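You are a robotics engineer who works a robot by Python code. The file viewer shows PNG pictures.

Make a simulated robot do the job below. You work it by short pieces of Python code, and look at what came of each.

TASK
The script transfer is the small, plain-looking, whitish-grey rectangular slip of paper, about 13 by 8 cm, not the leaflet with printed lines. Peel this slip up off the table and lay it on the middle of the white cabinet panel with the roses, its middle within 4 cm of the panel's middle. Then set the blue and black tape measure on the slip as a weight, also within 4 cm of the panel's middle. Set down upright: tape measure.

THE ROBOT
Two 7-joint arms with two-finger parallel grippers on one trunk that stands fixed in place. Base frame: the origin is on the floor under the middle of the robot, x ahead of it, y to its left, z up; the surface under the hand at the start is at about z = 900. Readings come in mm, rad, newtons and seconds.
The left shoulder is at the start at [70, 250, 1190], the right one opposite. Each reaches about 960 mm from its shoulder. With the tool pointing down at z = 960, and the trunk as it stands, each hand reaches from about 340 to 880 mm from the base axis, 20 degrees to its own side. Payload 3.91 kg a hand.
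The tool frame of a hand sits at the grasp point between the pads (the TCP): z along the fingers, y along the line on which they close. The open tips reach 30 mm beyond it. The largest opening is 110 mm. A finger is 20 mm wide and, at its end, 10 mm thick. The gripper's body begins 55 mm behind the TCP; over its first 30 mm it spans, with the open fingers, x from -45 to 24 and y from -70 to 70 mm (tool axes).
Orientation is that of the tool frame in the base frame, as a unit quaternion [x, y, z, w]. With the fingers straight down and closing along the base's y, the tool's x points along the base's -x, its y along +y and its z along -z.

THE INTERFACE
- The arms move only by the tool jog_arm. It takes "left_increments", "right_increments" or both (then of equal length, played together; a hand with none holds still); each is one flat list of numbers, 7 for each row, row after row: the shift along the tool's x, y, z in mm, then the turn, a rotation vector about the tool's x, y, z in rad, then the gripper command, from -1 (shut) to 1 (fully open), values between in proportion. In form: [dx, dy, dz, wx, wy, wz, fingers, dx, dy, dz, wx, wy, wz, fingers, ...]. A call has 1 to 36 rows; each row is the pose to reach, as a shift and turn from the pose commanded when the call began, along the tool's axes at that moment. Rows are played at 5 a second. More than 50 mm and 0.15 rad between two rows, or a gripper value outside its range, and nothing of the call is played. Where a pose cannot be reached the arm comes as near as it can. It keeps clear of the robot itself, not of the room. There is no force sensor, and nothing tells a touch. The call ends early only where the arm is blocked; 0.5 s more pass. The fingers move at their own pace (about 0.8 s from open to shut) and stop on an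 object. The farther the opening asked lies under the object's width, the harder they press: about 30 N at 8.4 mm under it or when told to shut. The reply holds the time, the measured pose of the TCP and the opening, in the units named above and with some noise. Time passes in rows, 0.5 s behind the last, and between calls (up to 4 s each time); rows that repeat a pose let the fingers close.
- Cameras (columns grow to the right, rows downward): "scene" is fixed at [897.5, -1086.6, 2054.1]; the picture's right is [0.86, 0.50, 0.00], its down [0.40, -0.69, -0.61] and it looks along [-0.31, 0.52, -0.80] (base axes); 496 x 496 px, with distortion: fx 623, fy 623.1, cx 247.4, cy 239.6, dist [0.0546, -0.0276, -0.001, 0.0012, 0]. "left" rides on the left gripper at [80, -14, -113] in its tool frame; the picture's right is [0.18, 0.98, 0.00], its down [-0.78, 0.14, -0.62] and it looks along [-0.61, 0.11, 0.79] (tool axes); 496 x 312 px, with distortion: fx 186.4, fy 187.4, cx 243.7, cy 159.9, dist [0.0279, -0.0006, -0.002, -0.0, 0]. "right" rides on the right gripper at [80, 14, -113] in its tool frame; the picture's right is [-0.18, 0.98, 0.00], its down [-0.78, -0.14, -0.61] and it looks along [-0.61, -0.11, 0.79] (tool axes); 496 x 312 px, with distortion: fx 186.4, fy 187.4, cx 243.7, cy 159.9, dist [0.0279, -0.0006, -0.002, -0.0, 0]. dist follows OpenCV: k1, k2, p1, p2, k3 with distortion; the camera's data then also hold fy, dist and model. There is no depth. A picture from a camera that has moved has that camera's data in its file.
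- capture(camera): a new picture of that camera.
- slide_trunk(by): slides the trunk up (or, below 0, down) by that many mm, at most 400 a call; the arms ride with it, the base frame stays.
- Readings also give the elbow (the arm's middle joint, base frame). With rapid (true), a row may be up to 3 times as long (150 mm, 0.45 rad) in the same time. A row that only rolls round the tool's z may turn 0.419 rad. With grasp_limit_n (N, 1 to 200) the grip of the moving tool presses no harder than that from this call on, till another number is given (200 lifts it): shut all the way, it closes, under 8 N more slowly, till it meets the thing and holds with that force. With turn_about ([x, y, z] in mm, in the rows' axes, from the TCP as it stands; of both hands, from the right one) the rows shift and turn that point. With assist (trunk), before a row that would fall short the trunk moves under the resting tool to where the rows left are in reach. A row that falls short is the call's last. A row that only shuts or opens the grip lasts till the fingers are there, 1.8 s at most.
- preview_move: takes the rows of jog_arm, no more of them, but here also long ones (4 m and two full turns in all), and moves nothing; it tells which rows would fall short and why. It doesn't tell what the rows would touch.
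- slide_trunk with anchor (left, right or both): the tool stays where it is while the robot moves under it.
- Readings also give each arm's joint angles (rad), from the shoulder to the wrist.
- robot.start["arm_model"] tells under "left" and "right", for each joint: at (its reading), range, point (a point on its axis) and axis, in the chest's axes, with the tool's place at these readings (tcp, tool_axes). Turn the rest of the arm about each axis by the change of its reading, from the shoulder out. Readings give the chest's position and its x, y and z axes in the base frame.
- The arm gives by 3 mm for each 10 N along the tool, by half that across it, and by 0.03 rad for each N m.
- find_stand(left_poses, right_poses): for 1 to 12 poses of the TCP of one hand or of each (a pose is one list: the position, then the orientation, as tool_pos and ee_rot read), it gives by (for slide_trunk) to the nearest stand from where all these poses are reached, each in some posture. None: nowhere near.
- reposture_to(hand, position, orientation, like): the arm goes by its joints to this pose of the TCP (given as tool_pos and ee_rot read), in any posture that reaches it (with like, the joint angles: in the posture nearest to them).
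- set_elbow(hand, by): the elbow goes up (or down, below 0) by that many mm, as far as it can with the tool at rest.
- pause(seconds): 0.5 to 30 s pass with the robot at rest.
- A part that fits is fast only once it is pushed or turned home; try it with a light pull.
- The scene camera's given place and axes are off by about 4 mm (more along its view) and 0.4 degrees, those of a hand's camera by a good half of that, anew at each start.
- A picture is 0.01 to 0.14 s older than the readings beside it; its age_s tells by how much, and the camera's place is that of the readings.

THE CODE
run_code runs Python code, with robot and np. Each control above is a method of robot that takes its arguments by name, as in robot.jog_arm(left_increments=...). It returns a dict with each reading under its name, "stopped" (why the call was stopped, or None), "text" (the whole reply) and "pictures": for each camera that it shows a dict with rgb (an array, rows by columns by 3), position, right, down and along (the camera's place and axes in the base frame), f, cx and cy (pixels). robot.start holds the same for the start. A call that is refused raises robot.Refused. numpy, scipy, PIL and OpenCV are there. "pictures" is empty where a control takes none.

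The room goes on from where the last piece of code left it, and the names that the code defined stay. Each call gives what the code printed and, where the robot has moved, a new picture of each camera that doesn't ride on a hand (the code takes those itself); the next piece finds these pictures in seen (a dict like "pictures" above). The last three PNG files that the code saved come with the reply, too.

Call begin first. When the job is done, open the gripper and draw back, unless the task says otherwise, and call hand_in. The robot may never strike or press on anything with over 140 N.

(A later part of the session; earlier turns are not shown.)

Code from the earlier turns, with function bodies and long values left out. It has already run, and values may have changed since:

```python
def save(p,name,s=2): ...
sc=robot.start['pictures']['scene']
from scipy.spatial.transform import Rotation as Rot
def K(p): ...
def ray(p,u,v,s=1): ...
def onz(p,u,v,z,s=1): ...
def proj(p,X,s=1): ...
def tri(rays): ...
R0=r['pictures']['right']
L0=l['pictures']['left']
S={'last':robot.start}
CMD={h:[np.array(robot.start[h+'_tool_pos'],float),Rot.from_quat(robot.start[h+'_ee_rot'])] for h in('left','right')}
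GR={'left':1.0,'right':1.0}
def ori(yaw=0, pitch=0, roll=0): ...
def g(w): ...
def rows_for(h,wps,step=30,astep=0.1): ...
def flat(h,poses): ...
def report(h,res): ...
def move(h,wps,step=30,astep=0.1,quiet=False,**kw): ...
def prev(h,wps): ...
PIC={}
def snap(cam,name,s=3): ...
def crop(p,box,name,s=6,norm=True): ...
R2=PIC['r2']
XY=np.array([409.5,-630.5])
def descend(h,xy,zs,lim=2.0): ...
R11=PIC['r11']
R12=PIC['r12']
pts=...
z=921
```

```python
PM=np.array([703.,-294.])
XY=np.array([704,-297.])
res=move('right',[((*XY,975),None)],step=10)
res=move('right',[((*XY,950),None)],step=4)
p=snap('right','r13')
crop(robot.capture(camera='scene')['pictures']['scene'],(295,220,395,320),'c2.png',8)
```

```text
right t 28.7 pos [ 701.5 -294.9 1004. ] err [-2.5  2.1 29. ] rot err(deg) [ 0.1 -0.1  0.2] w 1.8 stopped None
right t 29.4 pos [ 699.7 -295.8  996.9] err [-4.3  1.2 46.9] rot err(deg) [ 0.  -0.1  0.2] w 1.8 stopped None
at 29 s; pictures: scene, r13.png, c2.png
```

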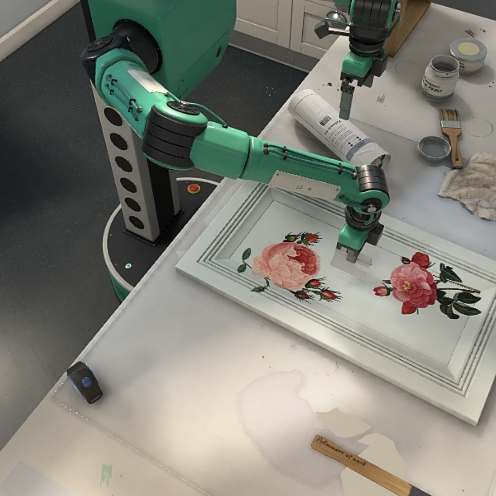

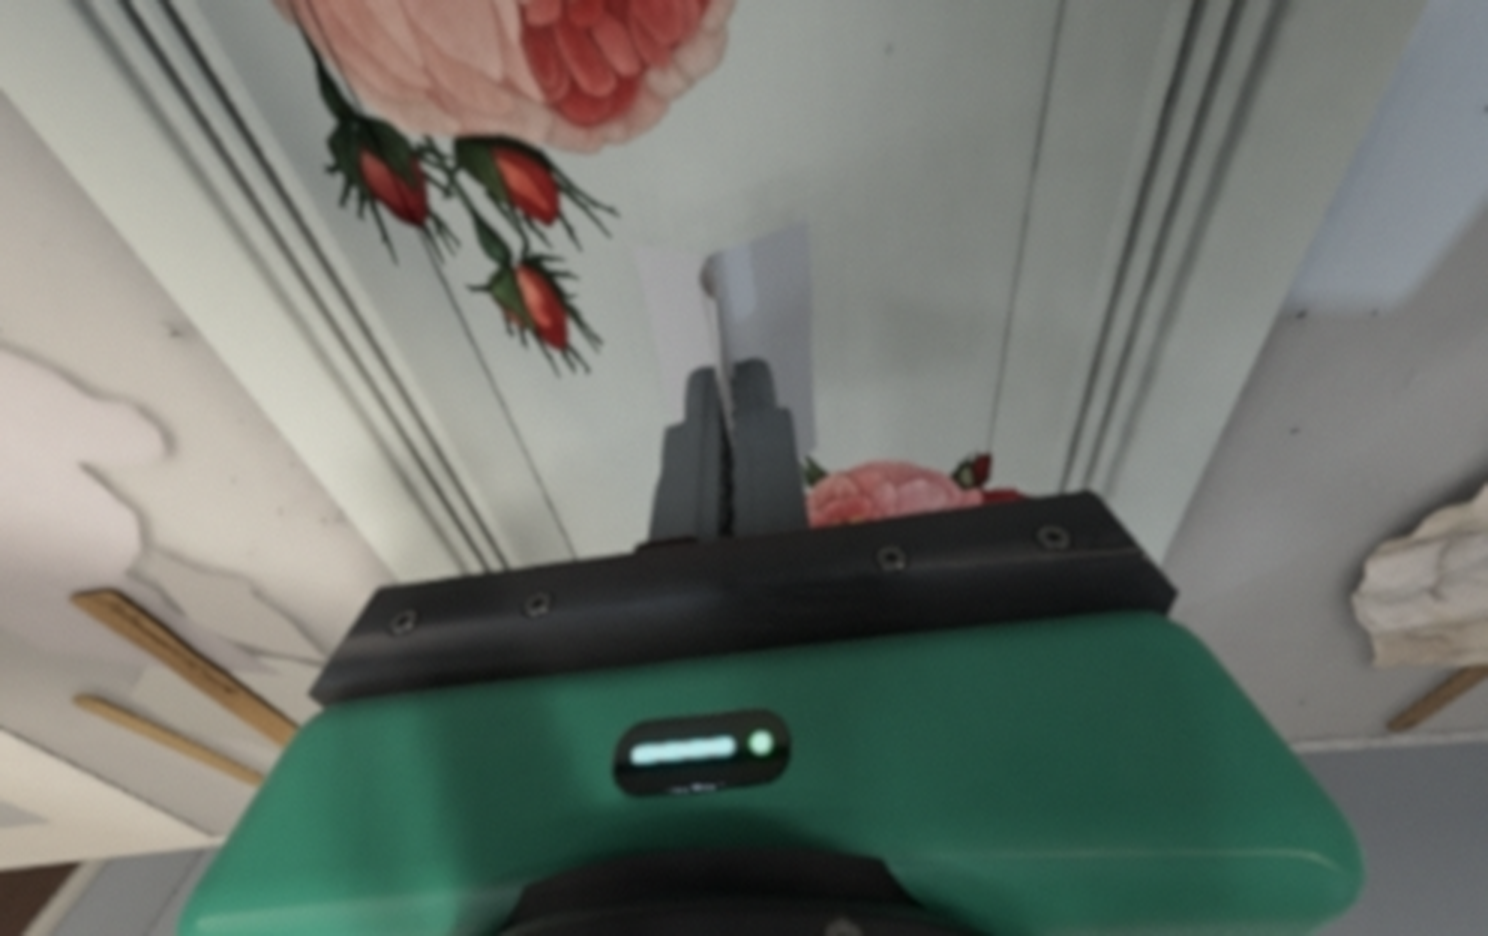

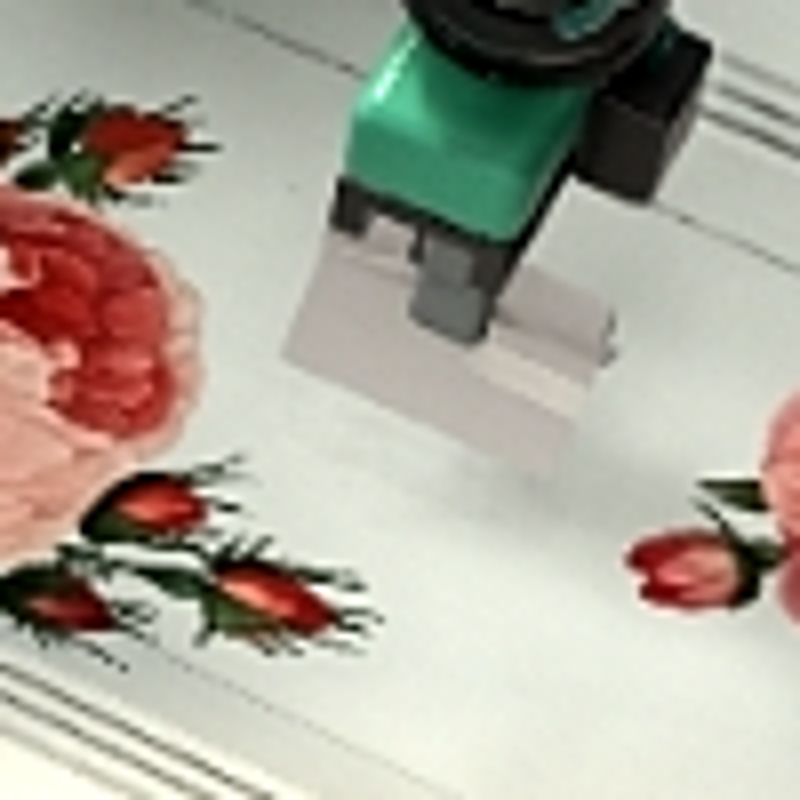

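```python
print(res['text']); print(res.keys())
```

```text
time: 29.4
left_tool_pos: [575.1, -64.2, 1204.3]
left_ee_rot: [-0.001, 1.0, 0.0, -0.001]
left_grip_width: 109.9
left_joint angles: [1.67, 0.059, -1.145, 1.36, 1.58, -2.014, 1.325]
left_elbow: [470.5, 257.9, 1236.9]
right_tool_pos: [699.7, -295.8, 996.9]
right_ee_rot: [-0.002, 1.0, 0.0, 0.001]
right_grip_width: 1.8
right_joint angles: [-1.159, 2.553, 0.843, 1.351, 2.037, -1.199, 0.543]
right_elbow: [387.8, -457.9, 1316.8]
right hand out of reach, approached as far as the arm can: row 3 (row 3: joint 1, 2 at its end (1 is at the shoulder); short by 5.0 mm and 0.0 rad)
right joints allow a turn about the tool's z of: [2.443, -3.491]
trunk travel left (down, up): [-625.0, 315.0]
chest position: [5.7, -1.0, 1190.4]
chest axes: [[1.0, 0.0, -0.0047], [0.0, 1.0, 0.0012], [0.0047, -0.0012, 1.0]]
dict_keys(['stopped', 'text', 'time', 'left_tool_pos', 'left_ee_rot', 'left_grip_width', 'left_joint angles', 'left_elbow', 'right_tool_pos', 'right_ee_rot', 'right_grip_width', 'right_joint angles', 'right_elbow', 'right hand out of reach, approached as far as the arm can', "right joints allow a turn about the tool's z of", 'trunk travel left (down, up)', 'chest position', 'chest axes', 'pictures'])
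at 29 s; pictures: none, as the robot has not moved
```

```python
def sync(h,res): CMD[h]=[np.array(res[h+'_tool_pos'],float),Rot.from_quat(res[h+'_ee_rot'])]
def move(h,wps,step=30,astep=0.1,quiet=False,**kw):
    poses=rows_for(h,wps,step,astep)
    while poses:
        ch,poses=poses[:36],poses[36:]
        res=robot.jog_arm(**{h+'_increments':flat(h,ch)},**kw); S['last']=res
        CMD[h]=[ch[-1][0],ch[-1][1]]; GR[h]=ch[-1][2]
        if res['stopped'] or 'out of reach' in res['text'] or 'short by' in res['text']:
            print(res['text']); report(h,res); sync(h,res)
            raise RuntimeError('move fell short')
    if not quiet: report(h,res); print('   joints',res[h+'_joint angles'],'elbow',res[h+'_elbow'])
    return res
res=robot.set_elbow(hand='right',by=-150); print(res['text']); sync('right',res)
prev('right',[((703,-294,970),ori(0)),((703,-294,930),ori(0))])
```

```text
time: 29.9
left_tool_pos: [575.0, -64.2, 1204.3]
left_ee_rot: [-0.001, 1.0, 0.0, -0.001]
left_grip_width: 109.9
left_joint angles: [1.67, 0.059, -1.145, 1.36, 1.58, -2.014, 1.325]
left_elbow: [467.3, 252.9, 1240.0]
right_tool_pos: [699.6, -295.8, 997.0]
right_ee_rot: [-0.002, 1.0, 0.001, 0.001]
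right_grip_width: 1.8
right_joint angles: [-1.157, 2.552, 0.843, 1.351, 2.037, -1.197, 0.543]
right_elbow: [387.8, -457.9, 1316.8]
right hand out of reach, approached as far as the arm can: row 1
trunk travel left (down, up): [-625.0, 315.0]
chest position: [5.7, -1.0, 1190.4]
chest axes: [[1.0, 0.0, -0.0047], [0.0, 1.0, 0.0012], [0.0047, -0.0012, 1.0]]
right hand would fall short: row 1, 2 (row 1: joint 1, 2 at its end (1 is at the shoulder); short by 24.0 mm and 0.0 rad; another posture of the arm reaches the last pose; with assist the robot looks for a place from which the rows are in reach)
at 30 s; pictures: scene
```

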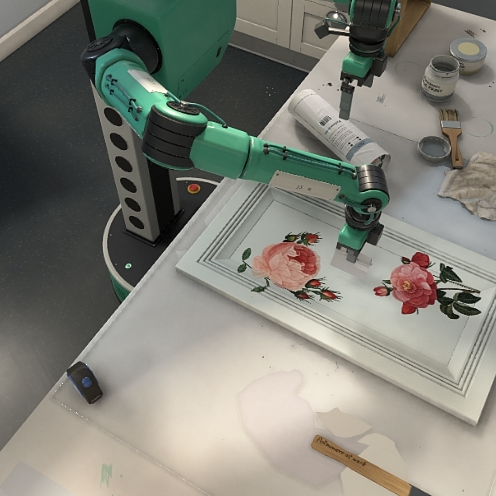

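```python
from scipy.optimize import least_squares
AM=robot.start['arm_model']
def fk(h,q,res=None):
    res=res or S['last']; m=AM[h]; R=np.eye(3); t=np.zeros(3); P=[]
    for i in range(7):
        a=np.array(m['axis'][i]);a=a/np.linalg.norm(a); p=np.array(m['point'][i]); P.append(R@p+t)
        Ri=Rot.from_rotvec(a*(q[i]-m['at'][i])).as_matrix(); t=R@(p-Ri@p)+t; R=R@Ri
    C=np.array(res['chest axes']).T; c=np.array(res['chest position'])
    return C@(R@np.array(m['tcp'])+t)+c, Rot.from_matrix(C@R@np.array(m['tool_axes']).T), [C@p+c for p in P]
S['last']=res
q=np.array(res['right_joint angles']); print(fk('right',q)[0],fk('right',q)[2][3])
def ik(h,pos,R,ez,q0):
    def f(q):
        p,Q,P=fk(h,q); return np.r_[p-pos,200*(R.inv()*Q).as_rotvec(),0.3*(P[3][2]-ez)]
    s=least_squares(f,q0); return s.x,np.linalg.norm(s.fun),fk(h,s.x)[2][3]
for pos in [(450,-560,1060),(703,-294,935),(703,-294,1020)]:
    for q0 in ([0,1.9,0.2,1.8,1.97,-1.68,0.3],[1.2,0.7,-1.2,1.4,1.5,-1.6,0.3]):
        for ez in (1300,1240,1180,1120):
            x,e,el=ik('right',np.array(pos),ori(0),ez,q0); print(pos,ez,np.round(x,2).tolist(),round(e,1),el)
```

```text
[ 697.6 -293.  1000.7] [ 389.2 -458.5 1315.4]
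(450, -560, 1060) 1300 [0.01, 1.85, -0.09, 1.86, 1.82, -1.42, 0.25] 0.0 [  90.2 -633.5 1300. ]
(450, -560, 1060) 1240 [0.04, 1.69, 0.01, 1.86, 1.7, -1.59, 0.29] 0.0 [  89.6 -645.6 1240. ]
(450, -560, 1060) 1180 [0.36, 1.53, -0.18, 1.86, 1.59, -1.76, 0.3] 0.0 [  96.9 -648.1 1180. ]
(450, -560, 1060) 1120 [0.28, 1.37, 0.05, 1.86, 1.47, -1.94, 0.29] 0.0 [ 112.5 -640.6 1120. ]
(450, -560, 1060) 1300 [0.01, 1.85, -0.09, 1.86, 1.82, -1.42, 0.25] 0.0 [  90.2 -633.5 1300. ]
(450, -560, 1060) 1240 [0.04, 1.69, 0.01, 1.86, 1.7, -1.59, 0.29] 0.0 [  89.6 -645.6 1240. ]
(450, -560, 1060) 1180 [3.51, 1.61, -3.32, 1.86, 1.59, -1.76, 0.3] 0.0 [  96.9 -648.1 1180. ]
(450, -560, 1060) 1120 [3.42, 1.77, -3.1, 1.86, 1.47, -1.94, 0.29] 0.0 [ 112.5 -640.6 1120. ]
(703, -294, 935) 1300 [-1.21, 2.62, 0.71, 1.31, 2.11, -1.05, 0.5] 0.0 [ 408.6 -435.5 1300. ]
(703, -294, 935) 1240 [-1.39, 2.5, 1.08, 1.31, 1.82, -1.24, 0.59] 0.0 [ 399.7 -473.1 1240. ]
(703, -294, 935) 1180 [-1.6, 2.45, 1.44, 1.3, 1.59, -1.42, 0.61] 0.0 [ 392.3 -488.3 1180. ]
(703, -294, 935) 1120 [-1.81, 2.46, 1.8, 1.3, 1.38, -1.59, 0.6] 0.0 [ 386.2 -486.2 1120. ]
(703, -294, 935) 1300 [1.93, 0.52, -2.43, 1.3, 2.12, -1.05, 0.5] 0.0 [ 408.6 -435.5 1300. ]
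(703, -294, 935) 1240 [1.75, 0.64, -2.06, 1.3, 1.82, -1.24, 0.59] 0.0 [ 399.6 -473.  1240. ]
(703, -294, 935) 1180 [1.55, 0.69, -1.7, 1.3, 1.59, -1.42, 0.61] 0.0 [ 392.3 -488.2 1180. ]
(703, -294, 935) 1120 [1.34, 0.68, -1.34, 1.3, 1.38, -1.59, 0.6] 0.0 [ 386.2 -486.1 1120. ]
(703, -294, 1020) 1300 [-1.21, 2.52, 0.98, 1.32, 1.96, -1.3, 0.56] 0.0 [ 388.4 -468.  1300. ]
(703, -294, 1020) 1240 [-1.4, 2.45, 1.34, 1.32, 1.73, -1.48, 0.61] 0.0 [ 388.8 -488.2 1240. ]
(703, -294, 1020) 1180 [-1.61, 2.44, 1.69, 1.32, 1.52, -1.65, 0.62] 0.0 [ 390.4 -490.8 1180. ]
(703, -294, 1020) 1120 [-1.81, 2.49, 2.05, 1.32, 1.29, -1.83, 0.59] 0.0 [ 393.3 -476.5 1120. ]
(703, -294, 1020) 1300 [1.94, 0.62, -2.16, 1.32, 1.96, -1.3, 0.56] 0.0 [ 388.4 -467.9 1300. ]
(703, -294, 1020) 1240 [1.74, 0.69, -1.8, 1.32, 1.73, -1.48, 0.61] 0.0 [ 388.8 -488.1 1240. ]
(703, -294, 1020) 1180 [1.53, 0.7, -1.45, 1.32, 1.52, -1.65, 0.62] 0.0 [ 390.4 -490.7 1180. ]
(703, -294, 1020) 1120 [1.33, 0.65, -1.09, 1.32, 1.29, -1.83, 0.59] 0.0 [ 393.3 -476.4 1120. ]
at 30 s; pictures: none, as the robot has not moved
```

```python
res=move('right',[((690,-305,1040),ori(0)),((450,-560,1060),ori(0))],step=22)
res=robot.set_elbow(hand='right',by=float(1140-res['right_elbow'][2])); print(res['text']); S['last']=res
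prev('right',[((580,-430,1050),ori(0)),((703,-294,1020),ori(0)),((703,-294,930),ori(0))])
```

```text
right t 34.2 pos [ 450.3 -556.6 1060.4] err [0.3 3.4 0.4] rot err(deg) [ 0.1 -0.3 -0.2] w 1.8 stopped None
   joints [-0.435, 1.578, 0.592, 1.878, 1.625, -1.712, 0.319] elbow [91.1, -649.6, 1196.2]
time: 34.9
left_tool_pos: [575.0, -64.3, 1204.3]
left_ee_rot: [-0.001, 1.0, 0.0, -0.001]
left_grip_width: 109.9
left_joint angles: [1.669, 0.061, -1.145, 1.358, 1.578, -2.012, 1.321]
left_elbow: [467.1, 254.3, 1240.1]
right_tool_pos: [449.8, -556.6, 1060.0]
right_ee_rot: [0.001, 1.0, 0.001, -0.001]
right_grip_width: 1.8
right_joint angles: [-0.435, 1.578, 0.592, 1.88, 1.623, -1.716, 0.319]
right_elbow: [90.1, -649.2, 1196.7]
right hand out of reach, approached as far as the arm can: row 1
trunk travel left (down, up): [-625.0, 315.0]
chest position: [4.1, -3.5, 1190.0]
chest axes: [[1.0, 0.0, -0.0035], [0.0, 1.0, 0.0022], [0.0035, -0.0022, 1.0]]
right hand would fall short: row 3 (row 3: joint 1, 2 at its end (1 is at the shoulder); short by 74.0 mm and 0.0 rad; another posture of the arm reaches the last pose; with assist the robot looks for a place from which the rows are in reach)
at 35 s; pictures: scene
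```

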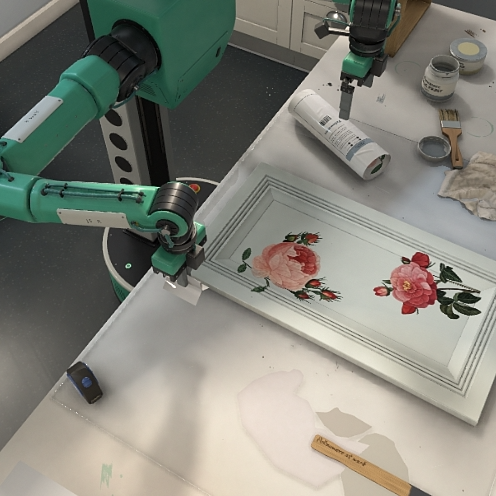

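```python
q=np.array(res['right_joint angles'])
tgt=np.array([490,-520,1060.])
x,e,el=ik('right',tgt,ori(0),1140,[0.5,1.3,-0.2,1.8,1.5,-1.8,0.3]); print(np.round(x,2).tolist(),e,el)
dev=0
for t in np.linspace(0,1,6):
    p,Q,P=fk('right',q+(x-q)*t); print(p,np.degrees((Q*ori(0).inv()).as_rotvec()),P[3]); dev=max(dev,abs(p[2]-1060))
if dev<40:
    res=robot.reposture_to(hand='right',position=tgt.tolist(),orientation=ori(0).as_quat().tolist(),like=[float(a) for a in x]); print(res['text']); S['last']=res
    CMD['right']=[tgt,ori(0)]
    prev('right',[((580,-430,1050),ori(0)),((703,-294,1020),ori(0)),((703,-294,930),ori(0))])
    snap('right','r14')
```

```text
[0.88, 1.35, -0.61, 1.83, 1.5, -1.88, 0.4] 1.2185888517879866e-13 [ 156.7 -638.8 1140. ]
[ 445.4 -556.3 1061.4] [-0.1 -0.2 -0.2] [  91.  -651.  1195.9]
[ 441.7 -563.6 1056.1] [ 0.7 -0.1 -2.4] [  87.1 -651.  1178.6]
[ 445.1 -561.9 1050.1] [ 1.6  0.1 -3.4] [  92.7 -649.8 1160.8]
[ 455.5 -552.5 1046.9] [ 2.1  0.2 -3.2] [ 107.5 -647.3 1146.2]
[ 471.3 -537.6 1049.6] [ 1.7  0.2 -1.9] [ 129.8 -643.6 1138.4]
[ 490. -520. 1060.] [-0.  0. -0.] [ 156.7 -638.8 1140. ]
time: 38.3
left_tool_pos: [575.2, -64.1, 1203.9]
left_ee_rot: [-0.001, 1.0, 0.0, -0.001]
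left_grip_width: 109.9
left_joint angles: [1.669, 0.063, -1.15, 1.361, 1.58, -2.009, 1.323]
left_elbow: [468.7, 255.8, 1240.8]
right_tool_pos: [490.3, -520.5, 1059.5]
right_ee_rot: [0.002, 1.0, 0.001, 0.001]
right_grip_width: 1.8
right_joint angles: [0.826, 1.351, -0.548, 1.847, 1.497, -1.88, 0.408]
right_elbow: [155.5, -636.5, 1138.4]
trunk travel left (down, up): [-626.0, 314.0]
chest position: [3.9, -3.2, 1191.9]
chest axes: [[1.0, 0.0, -0.0038], [0.0, 1.0, 0.002], [0.0038, -0.002, 1.0]]
every row is in reach
at 38 s; pictures: scene, r14.png
```

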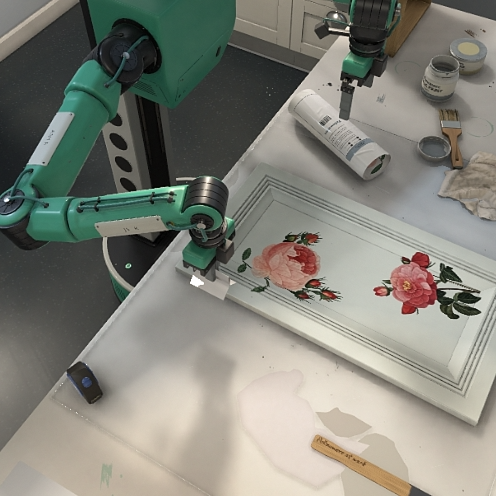

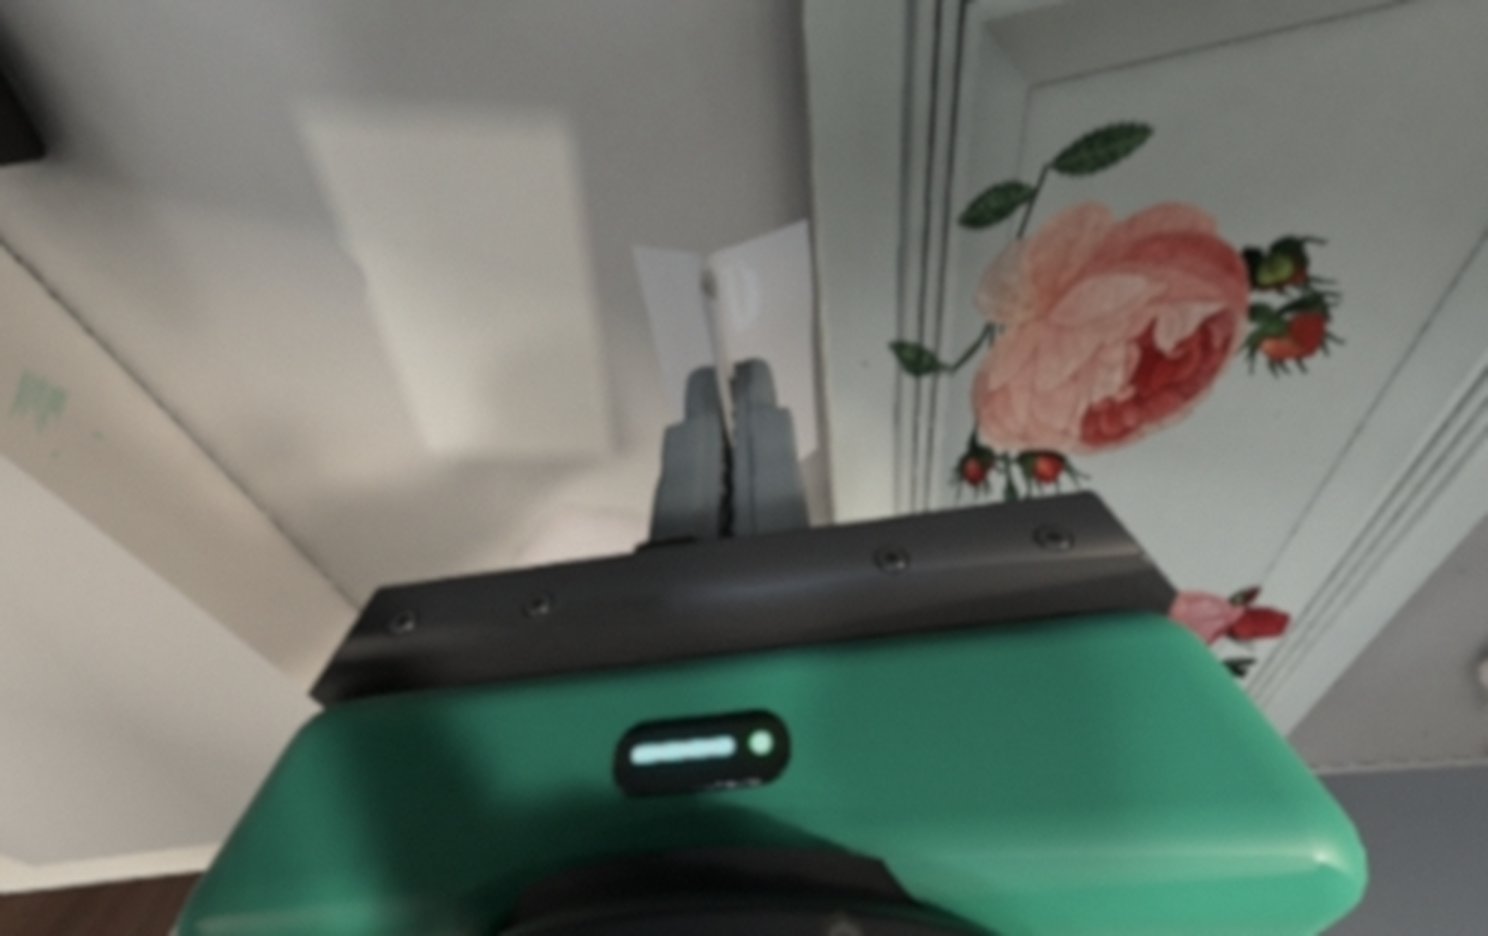

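```python
XY=PM.copy()
res=move('right',[((*XY,1020),ori(0))],step=22)
res=move('right',[((*XY,975),None)],step=10)
res=move('right',[((*XY,950),None)],step=4)
p=snap('right','r15')
crop(robot.capture(camera='scene')['pictures']['scene'],(295,220,395,320),'c2.png',8)
```

```text
right t 41.8 pos [ 703.7 -294.  1019.1] err [ 0.7  0.  -0.9] rot err(deg) [ 0.1  0.  -0.2] w 1.8 stopped None
   joints [1.34, 0.66, -1.119, 1.335, 1.312, -1.819, 0.604] elbow [388.7, -483.6, 1126.0]
right t 43.2 pos [ 703.3 -293.6  973.9] err [ 0.3  0.4 -1.1] rot err(deg) [ 0.1  0.  -0.2] w 1.8 stopped None
   joints [1.274, 0.661, -1.127, 1.34, 1.279, -1.756, 0.602] elbow [383.9, -482.6, 1106.3]
right t 44.8 pos [ 702.7 -293.5  948.7] err [-0.3  0.5 -1.3] rot err(deg) [ 0.1  0.  -0.2] w 1.8 stopped None
   joints [1.239, 0.661, -1.134, 1.33, 1.258, -1.717, 0.592] elbow [384.4, -479.3, 1092.5]
at 45 s; pictures: scene, r15.png, c2.png
```

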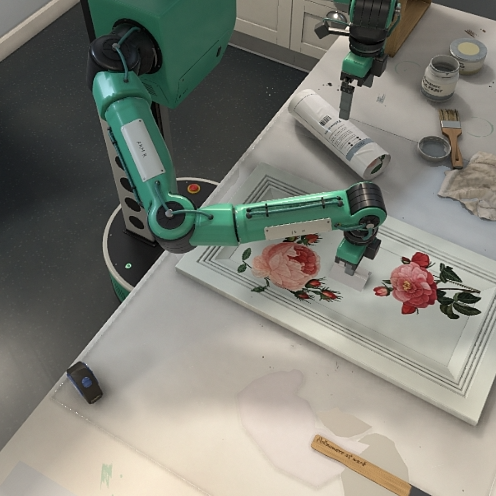

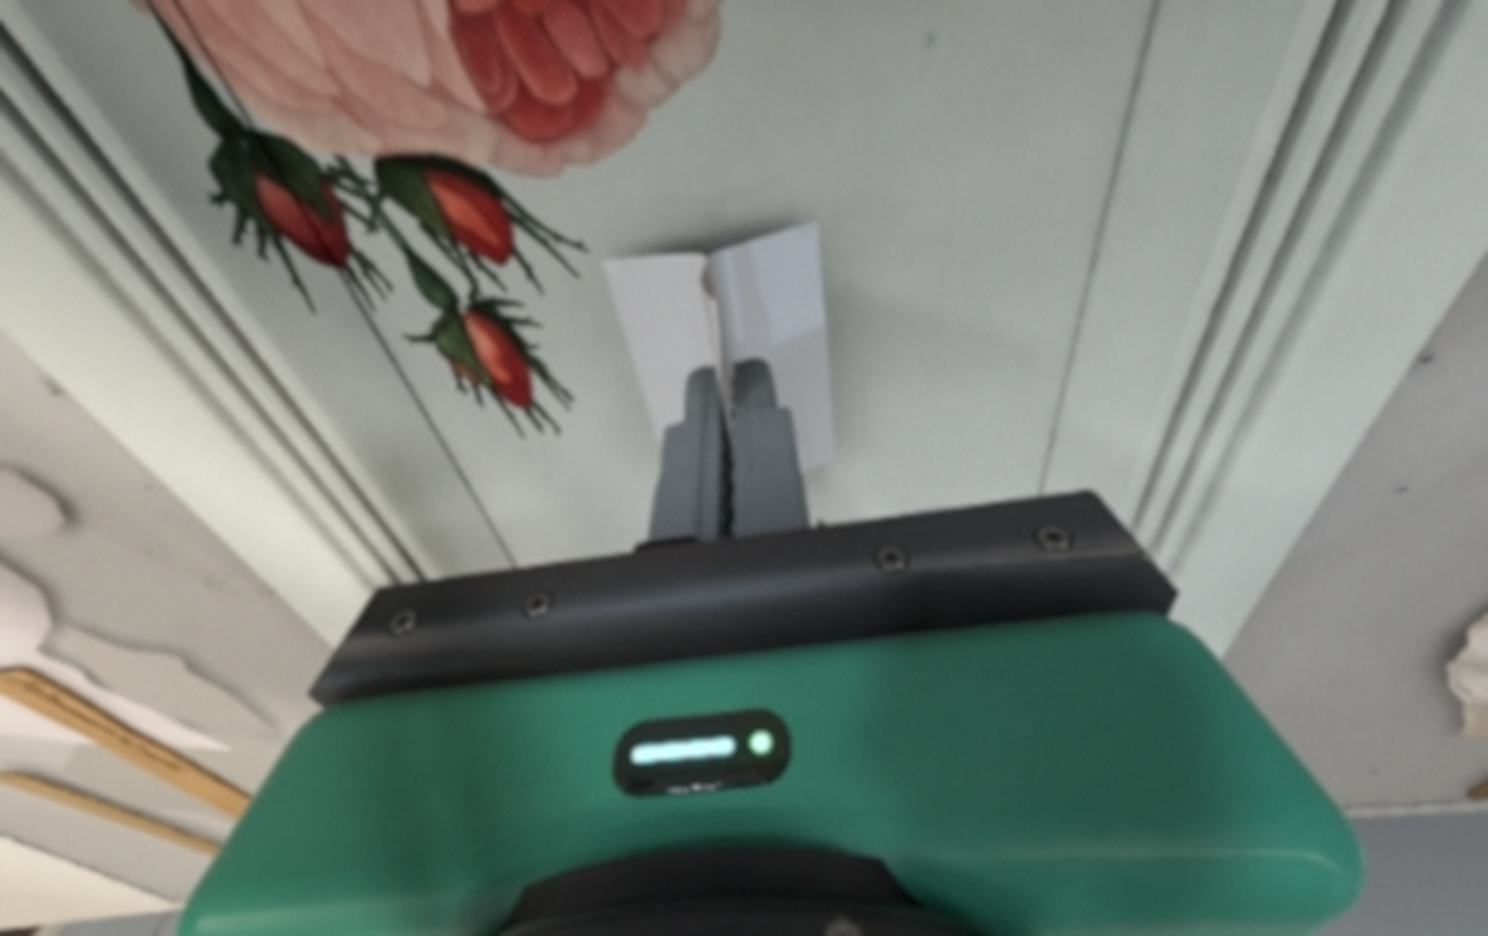

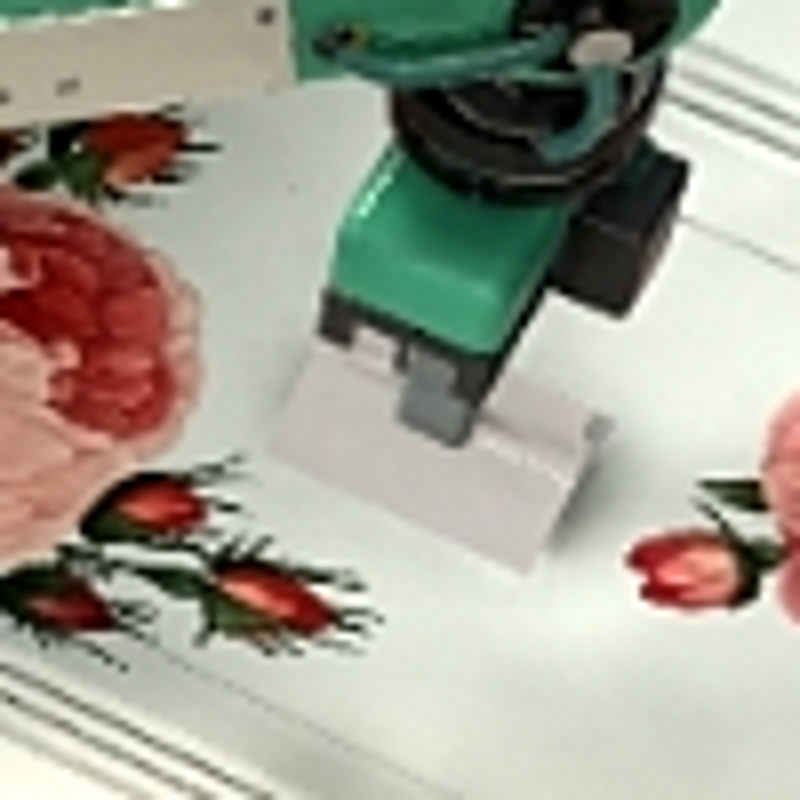

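```python
descend('right',XY,[946,944,942,941,940,939,938,937,936,935,934,933,932,931,930],1.6)
p=snap('right','r16')
```

```text
946 [ 702.4 -294.5  946.3] 0.3 [0.11, -0.11, -0.23] 1.8 None
944 [ 704.5 -293.6  943.7] -0.3 [0.11, 0.0, -0.23] 1.8 None
942 [ 701.4 -294.7  942.5] 0.5 [0.11, 0.0, -0.23] 1.8 None
941 [ 705.2 -295.   941.7] 0.7 [0.11, -0.11, -0.23] 1.8 None
940 [ 702.9 -294.4  940.1] 0.1 [0.11, 0.0, -0.23] 1.8 None
939 [ 702.3 -294.4  940.7] 1.7 [0.11, 0.0, -0.23] 1.8 None
938 [ 702.8 -293.7  938.7] 0.7 [0.11, 0.0, -0.11] 1.8 None
937 [ 702.6 -294.2  938.4] 1.4 [0.11, -0.11, -0.23] 1.8 None
936 [ 703.4 -294.1  938.3] 2.3 [0.11, -0.11, -0.23] 1.8 None
at 50 s; pictures: scene, r16.png
```

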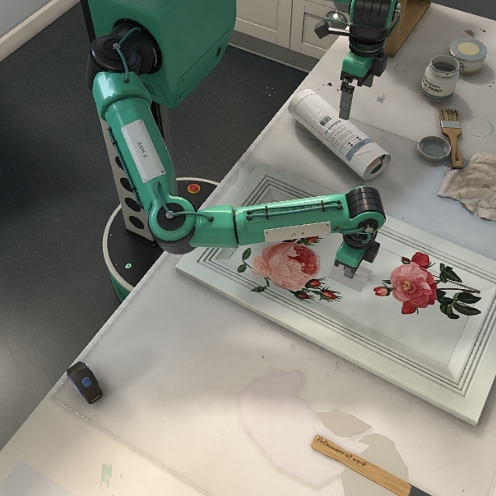

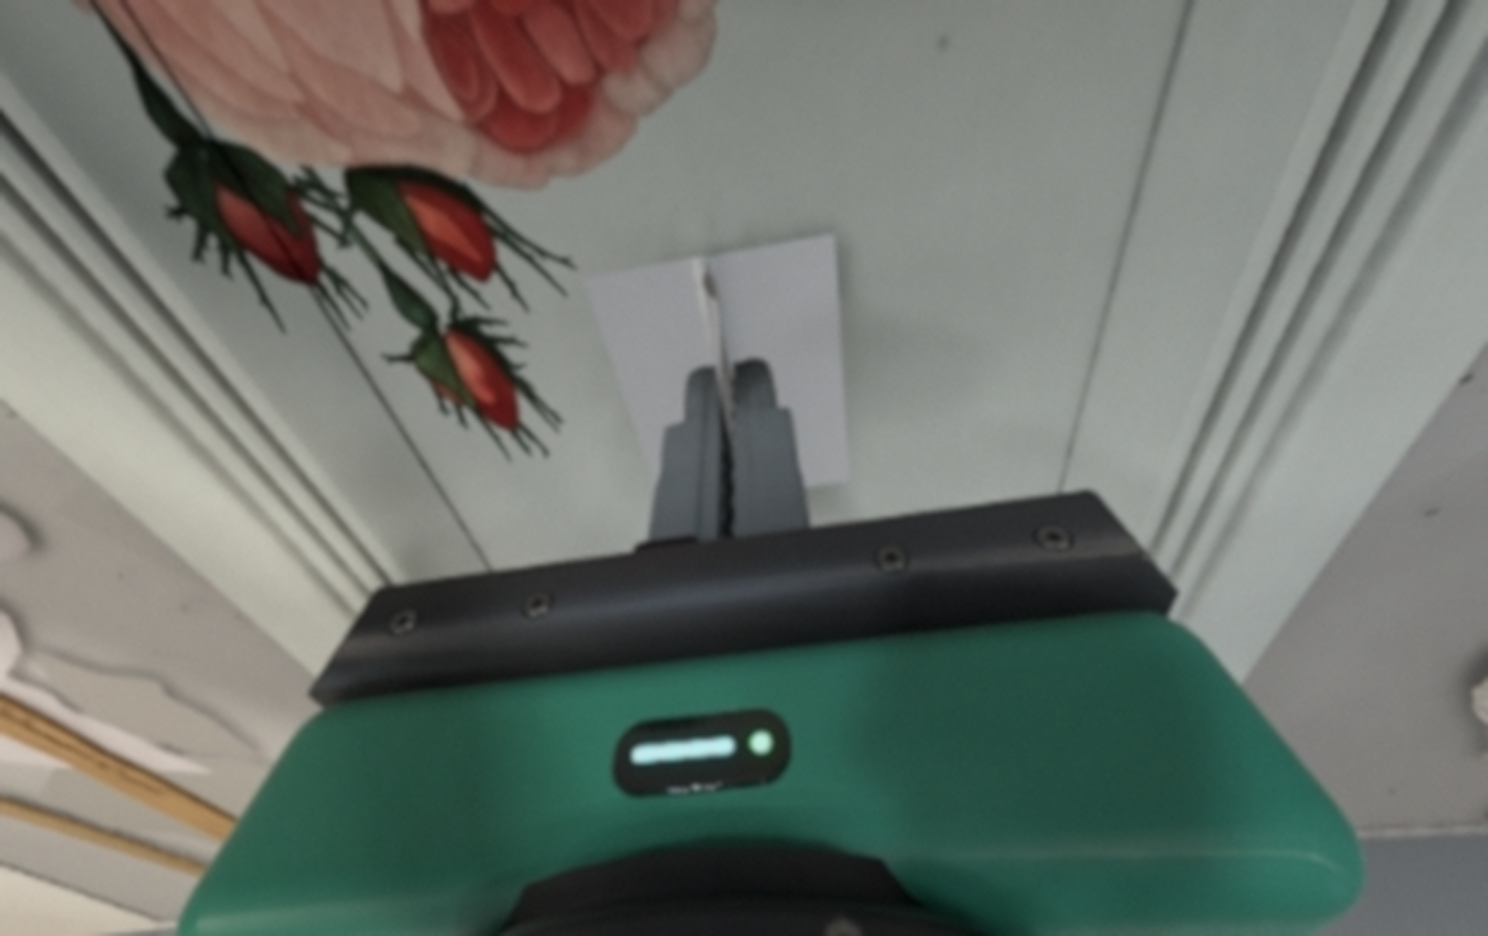

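```python
res=move('right',[((*XY,936.5),None,g(35),10)])
p=snap('right','r17')
res=move('right',[(None,None,g(62),8)])
p=snap('right','r18')
```

```text
right t 52.0 pos [ 704.5 -293.8  935.7] err [ 1.5  0.2 -0.8] rot err(deg) [0.  0.2 0. ] w 34.7 stopped None
   joints [1.223, 0.654, -1.136, 1.319, 1.25, -1.703, 0.585] elbow [383.3, -479.9, 1086.2]
right t 53.8 pos [ 704.8 -293.6  935.7] err [ 1.8  0.4 -0.8] rot err(deg) [0.  0.3 0. ] w 62.2 stopped None
   joints [1.223, 0.653, -1.136, 1.316, 1.248, -1.705, 0.583] elbow [382.0, -482.5, 1089.7]
at 54 s; pictures: scene, r17.png, r18.png
```

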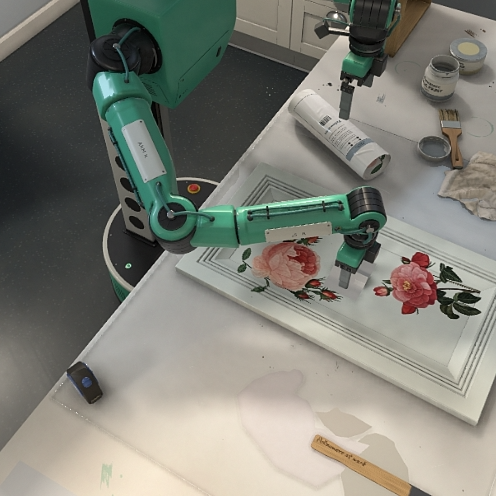

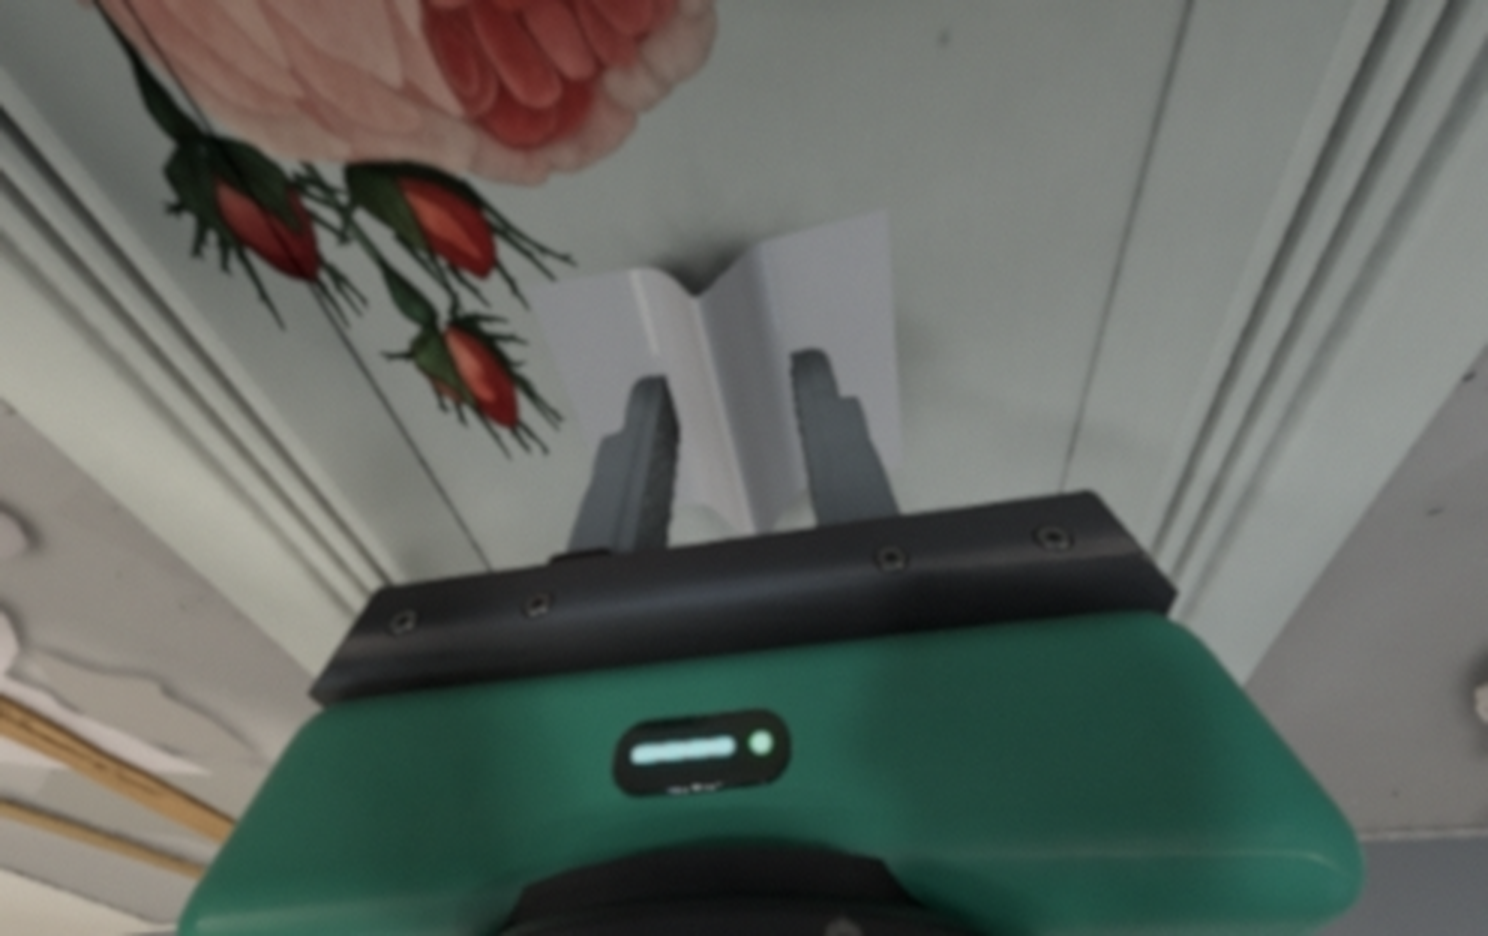

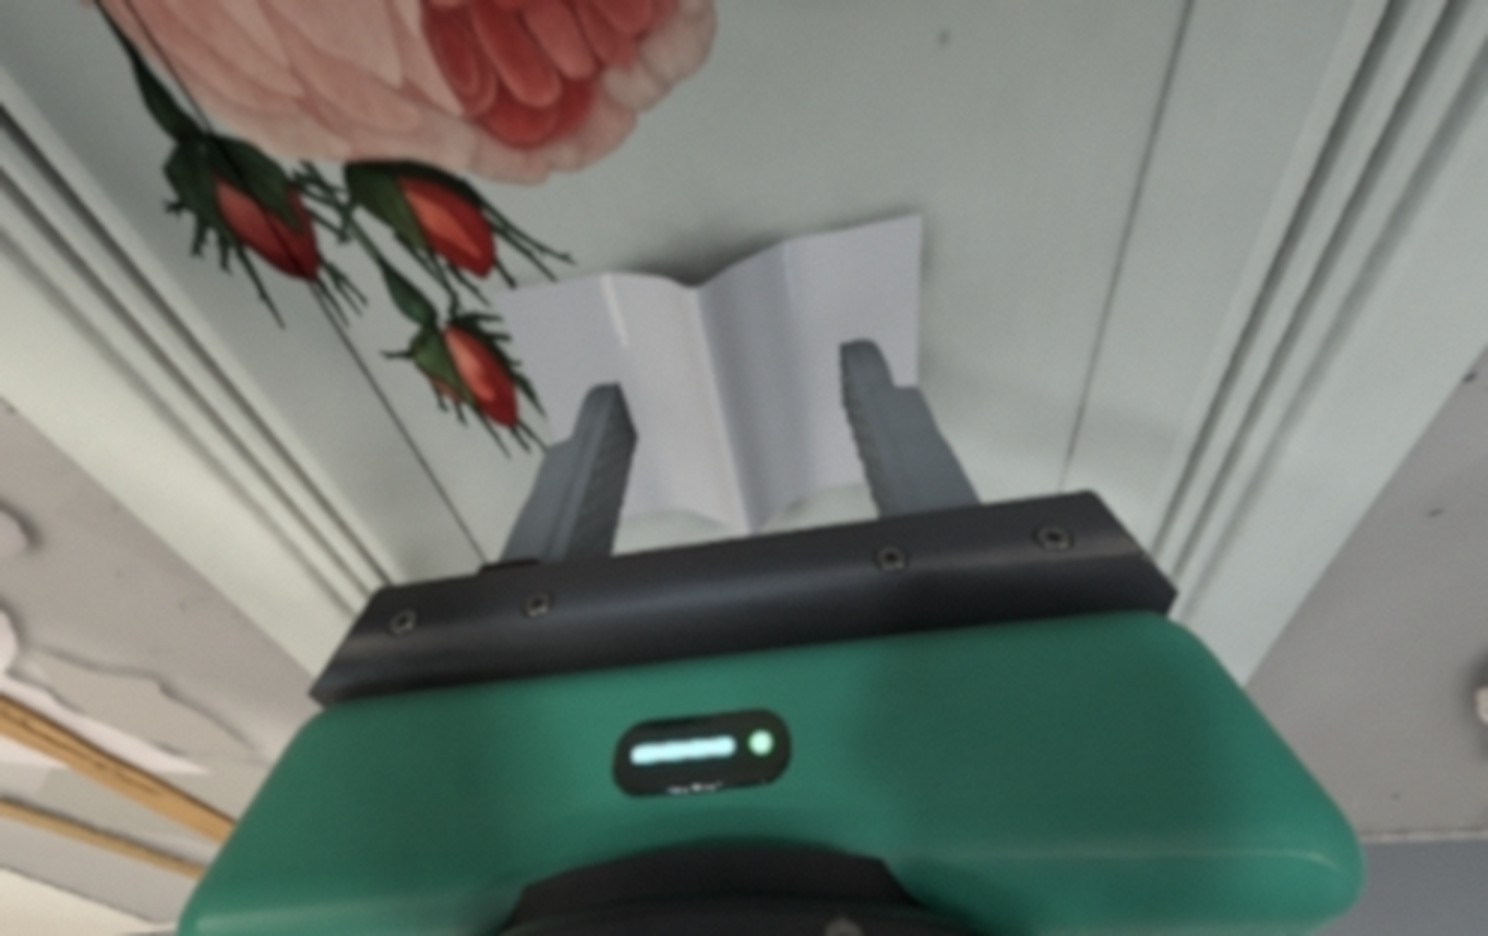

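```python
descend('right',XY,[935.5,934.5,933.5,932.5],1.6)
res=move('right',[(None,None,g(76),5)])
p=snap('right','r19')
```

```text
935.5 [ 704.6 -293.4  935.7] 0.2 [0.0, 0.23, 0.0] 62.2 None
934.5 [ 703.6 -293.4  937.1] 2.6 [0.0, 0.23, 0.0] 62.2 None
right t 56.0 pos [ 703.5 -293.3  937.1] err [0.5 0.7 2.6] rot err(deg) [0.  0.1 0. ] w 75.5 stopped None
   joints [1.222, 0.654, -1.134, 1.319, 1.246, -1.703, 0.585] elbow [382.0, -479.4, 1087.4]
at 56 s; pictures: scene, r19.png
```

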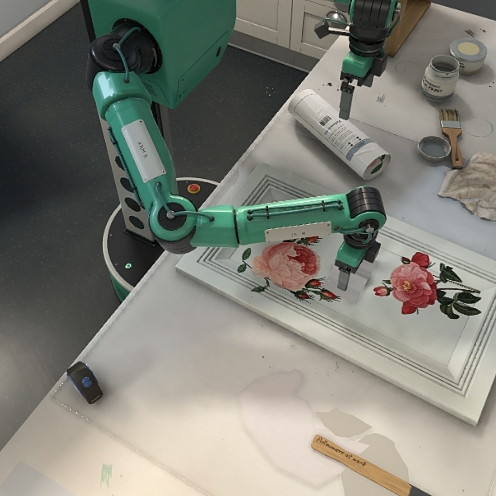

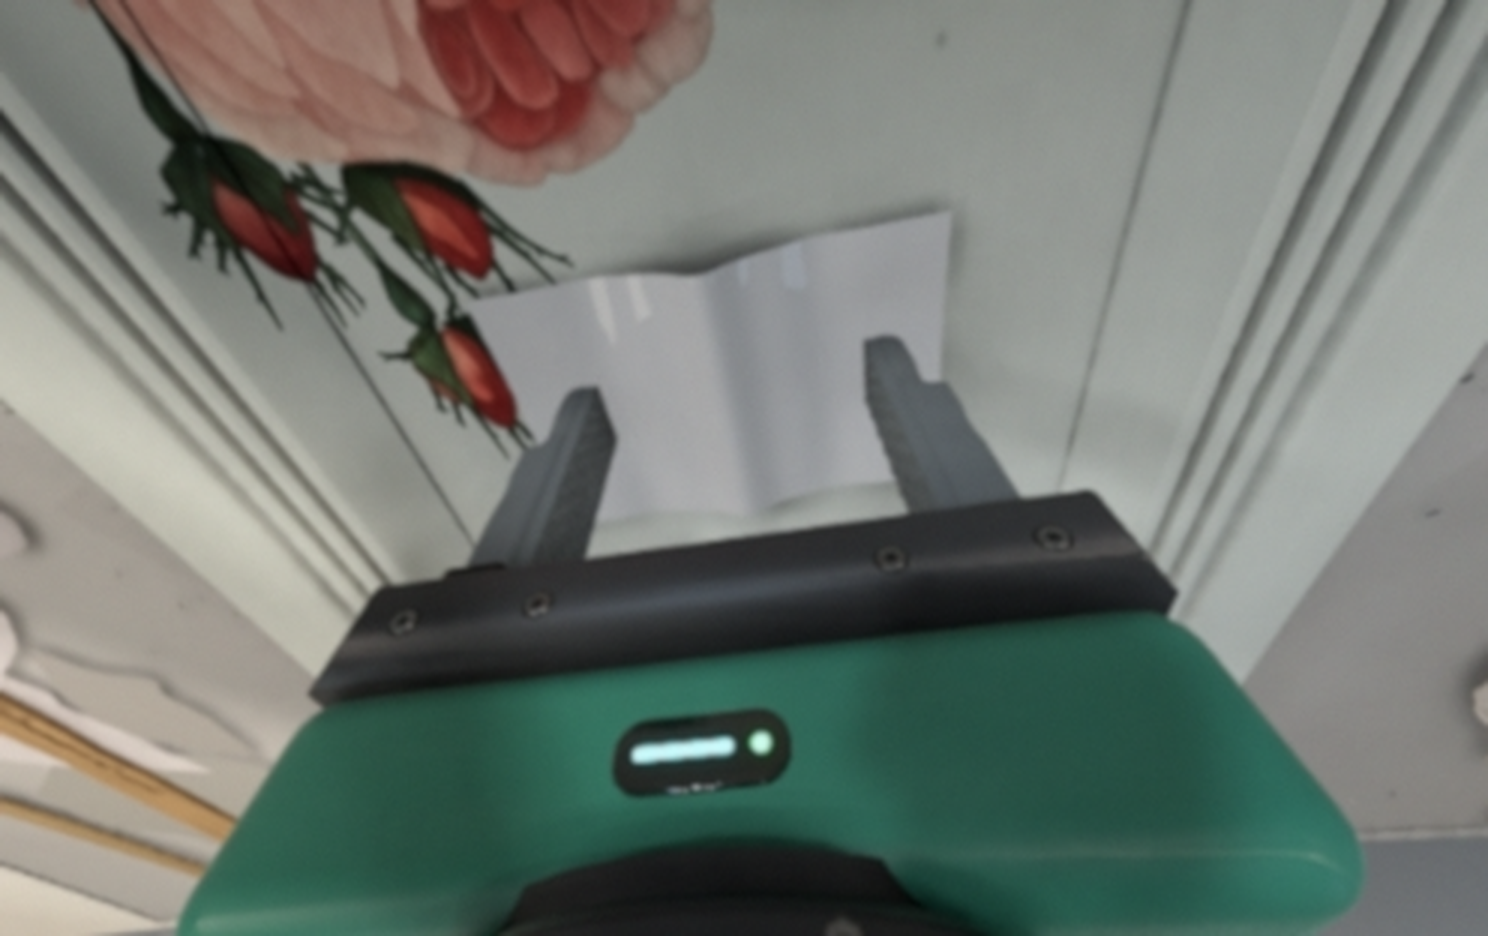

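```python
res=move('right',[(None,None,g(80.5),1),(None,None,None,3)])
p=snap('right','r20')
res=move('right',[((*XY,942),None,None,4),((*XY,1010),None,None,6)])
p=snap('right','r21')
```

```text
right t 57.0 pos [ 703.6 -293.3  937.1] err [0.6 0.7 2.6] rot err(deg) [0.  0.1 0. ] w 80.3 stopped None
   joints [1.222, 0.653, -1.134, 1.319, 1.244, -1.703, 0.585] elbow [382.0, -479.4, 1087.4]
right t 59.5 pos [ 702.9 -293.7 1012.2] err [-0.1  0.3  2.2] rot err(deg) [0.  0.1 0. ] w 80.8 stopped None
   joints [1.323, 0.656, -1.11, 1.335, 1.3, -1.813, 0.602] elbow [389.1, -479.2, 1119.8]
at 59 s; pictures: scene, r20.png, r21.png
```

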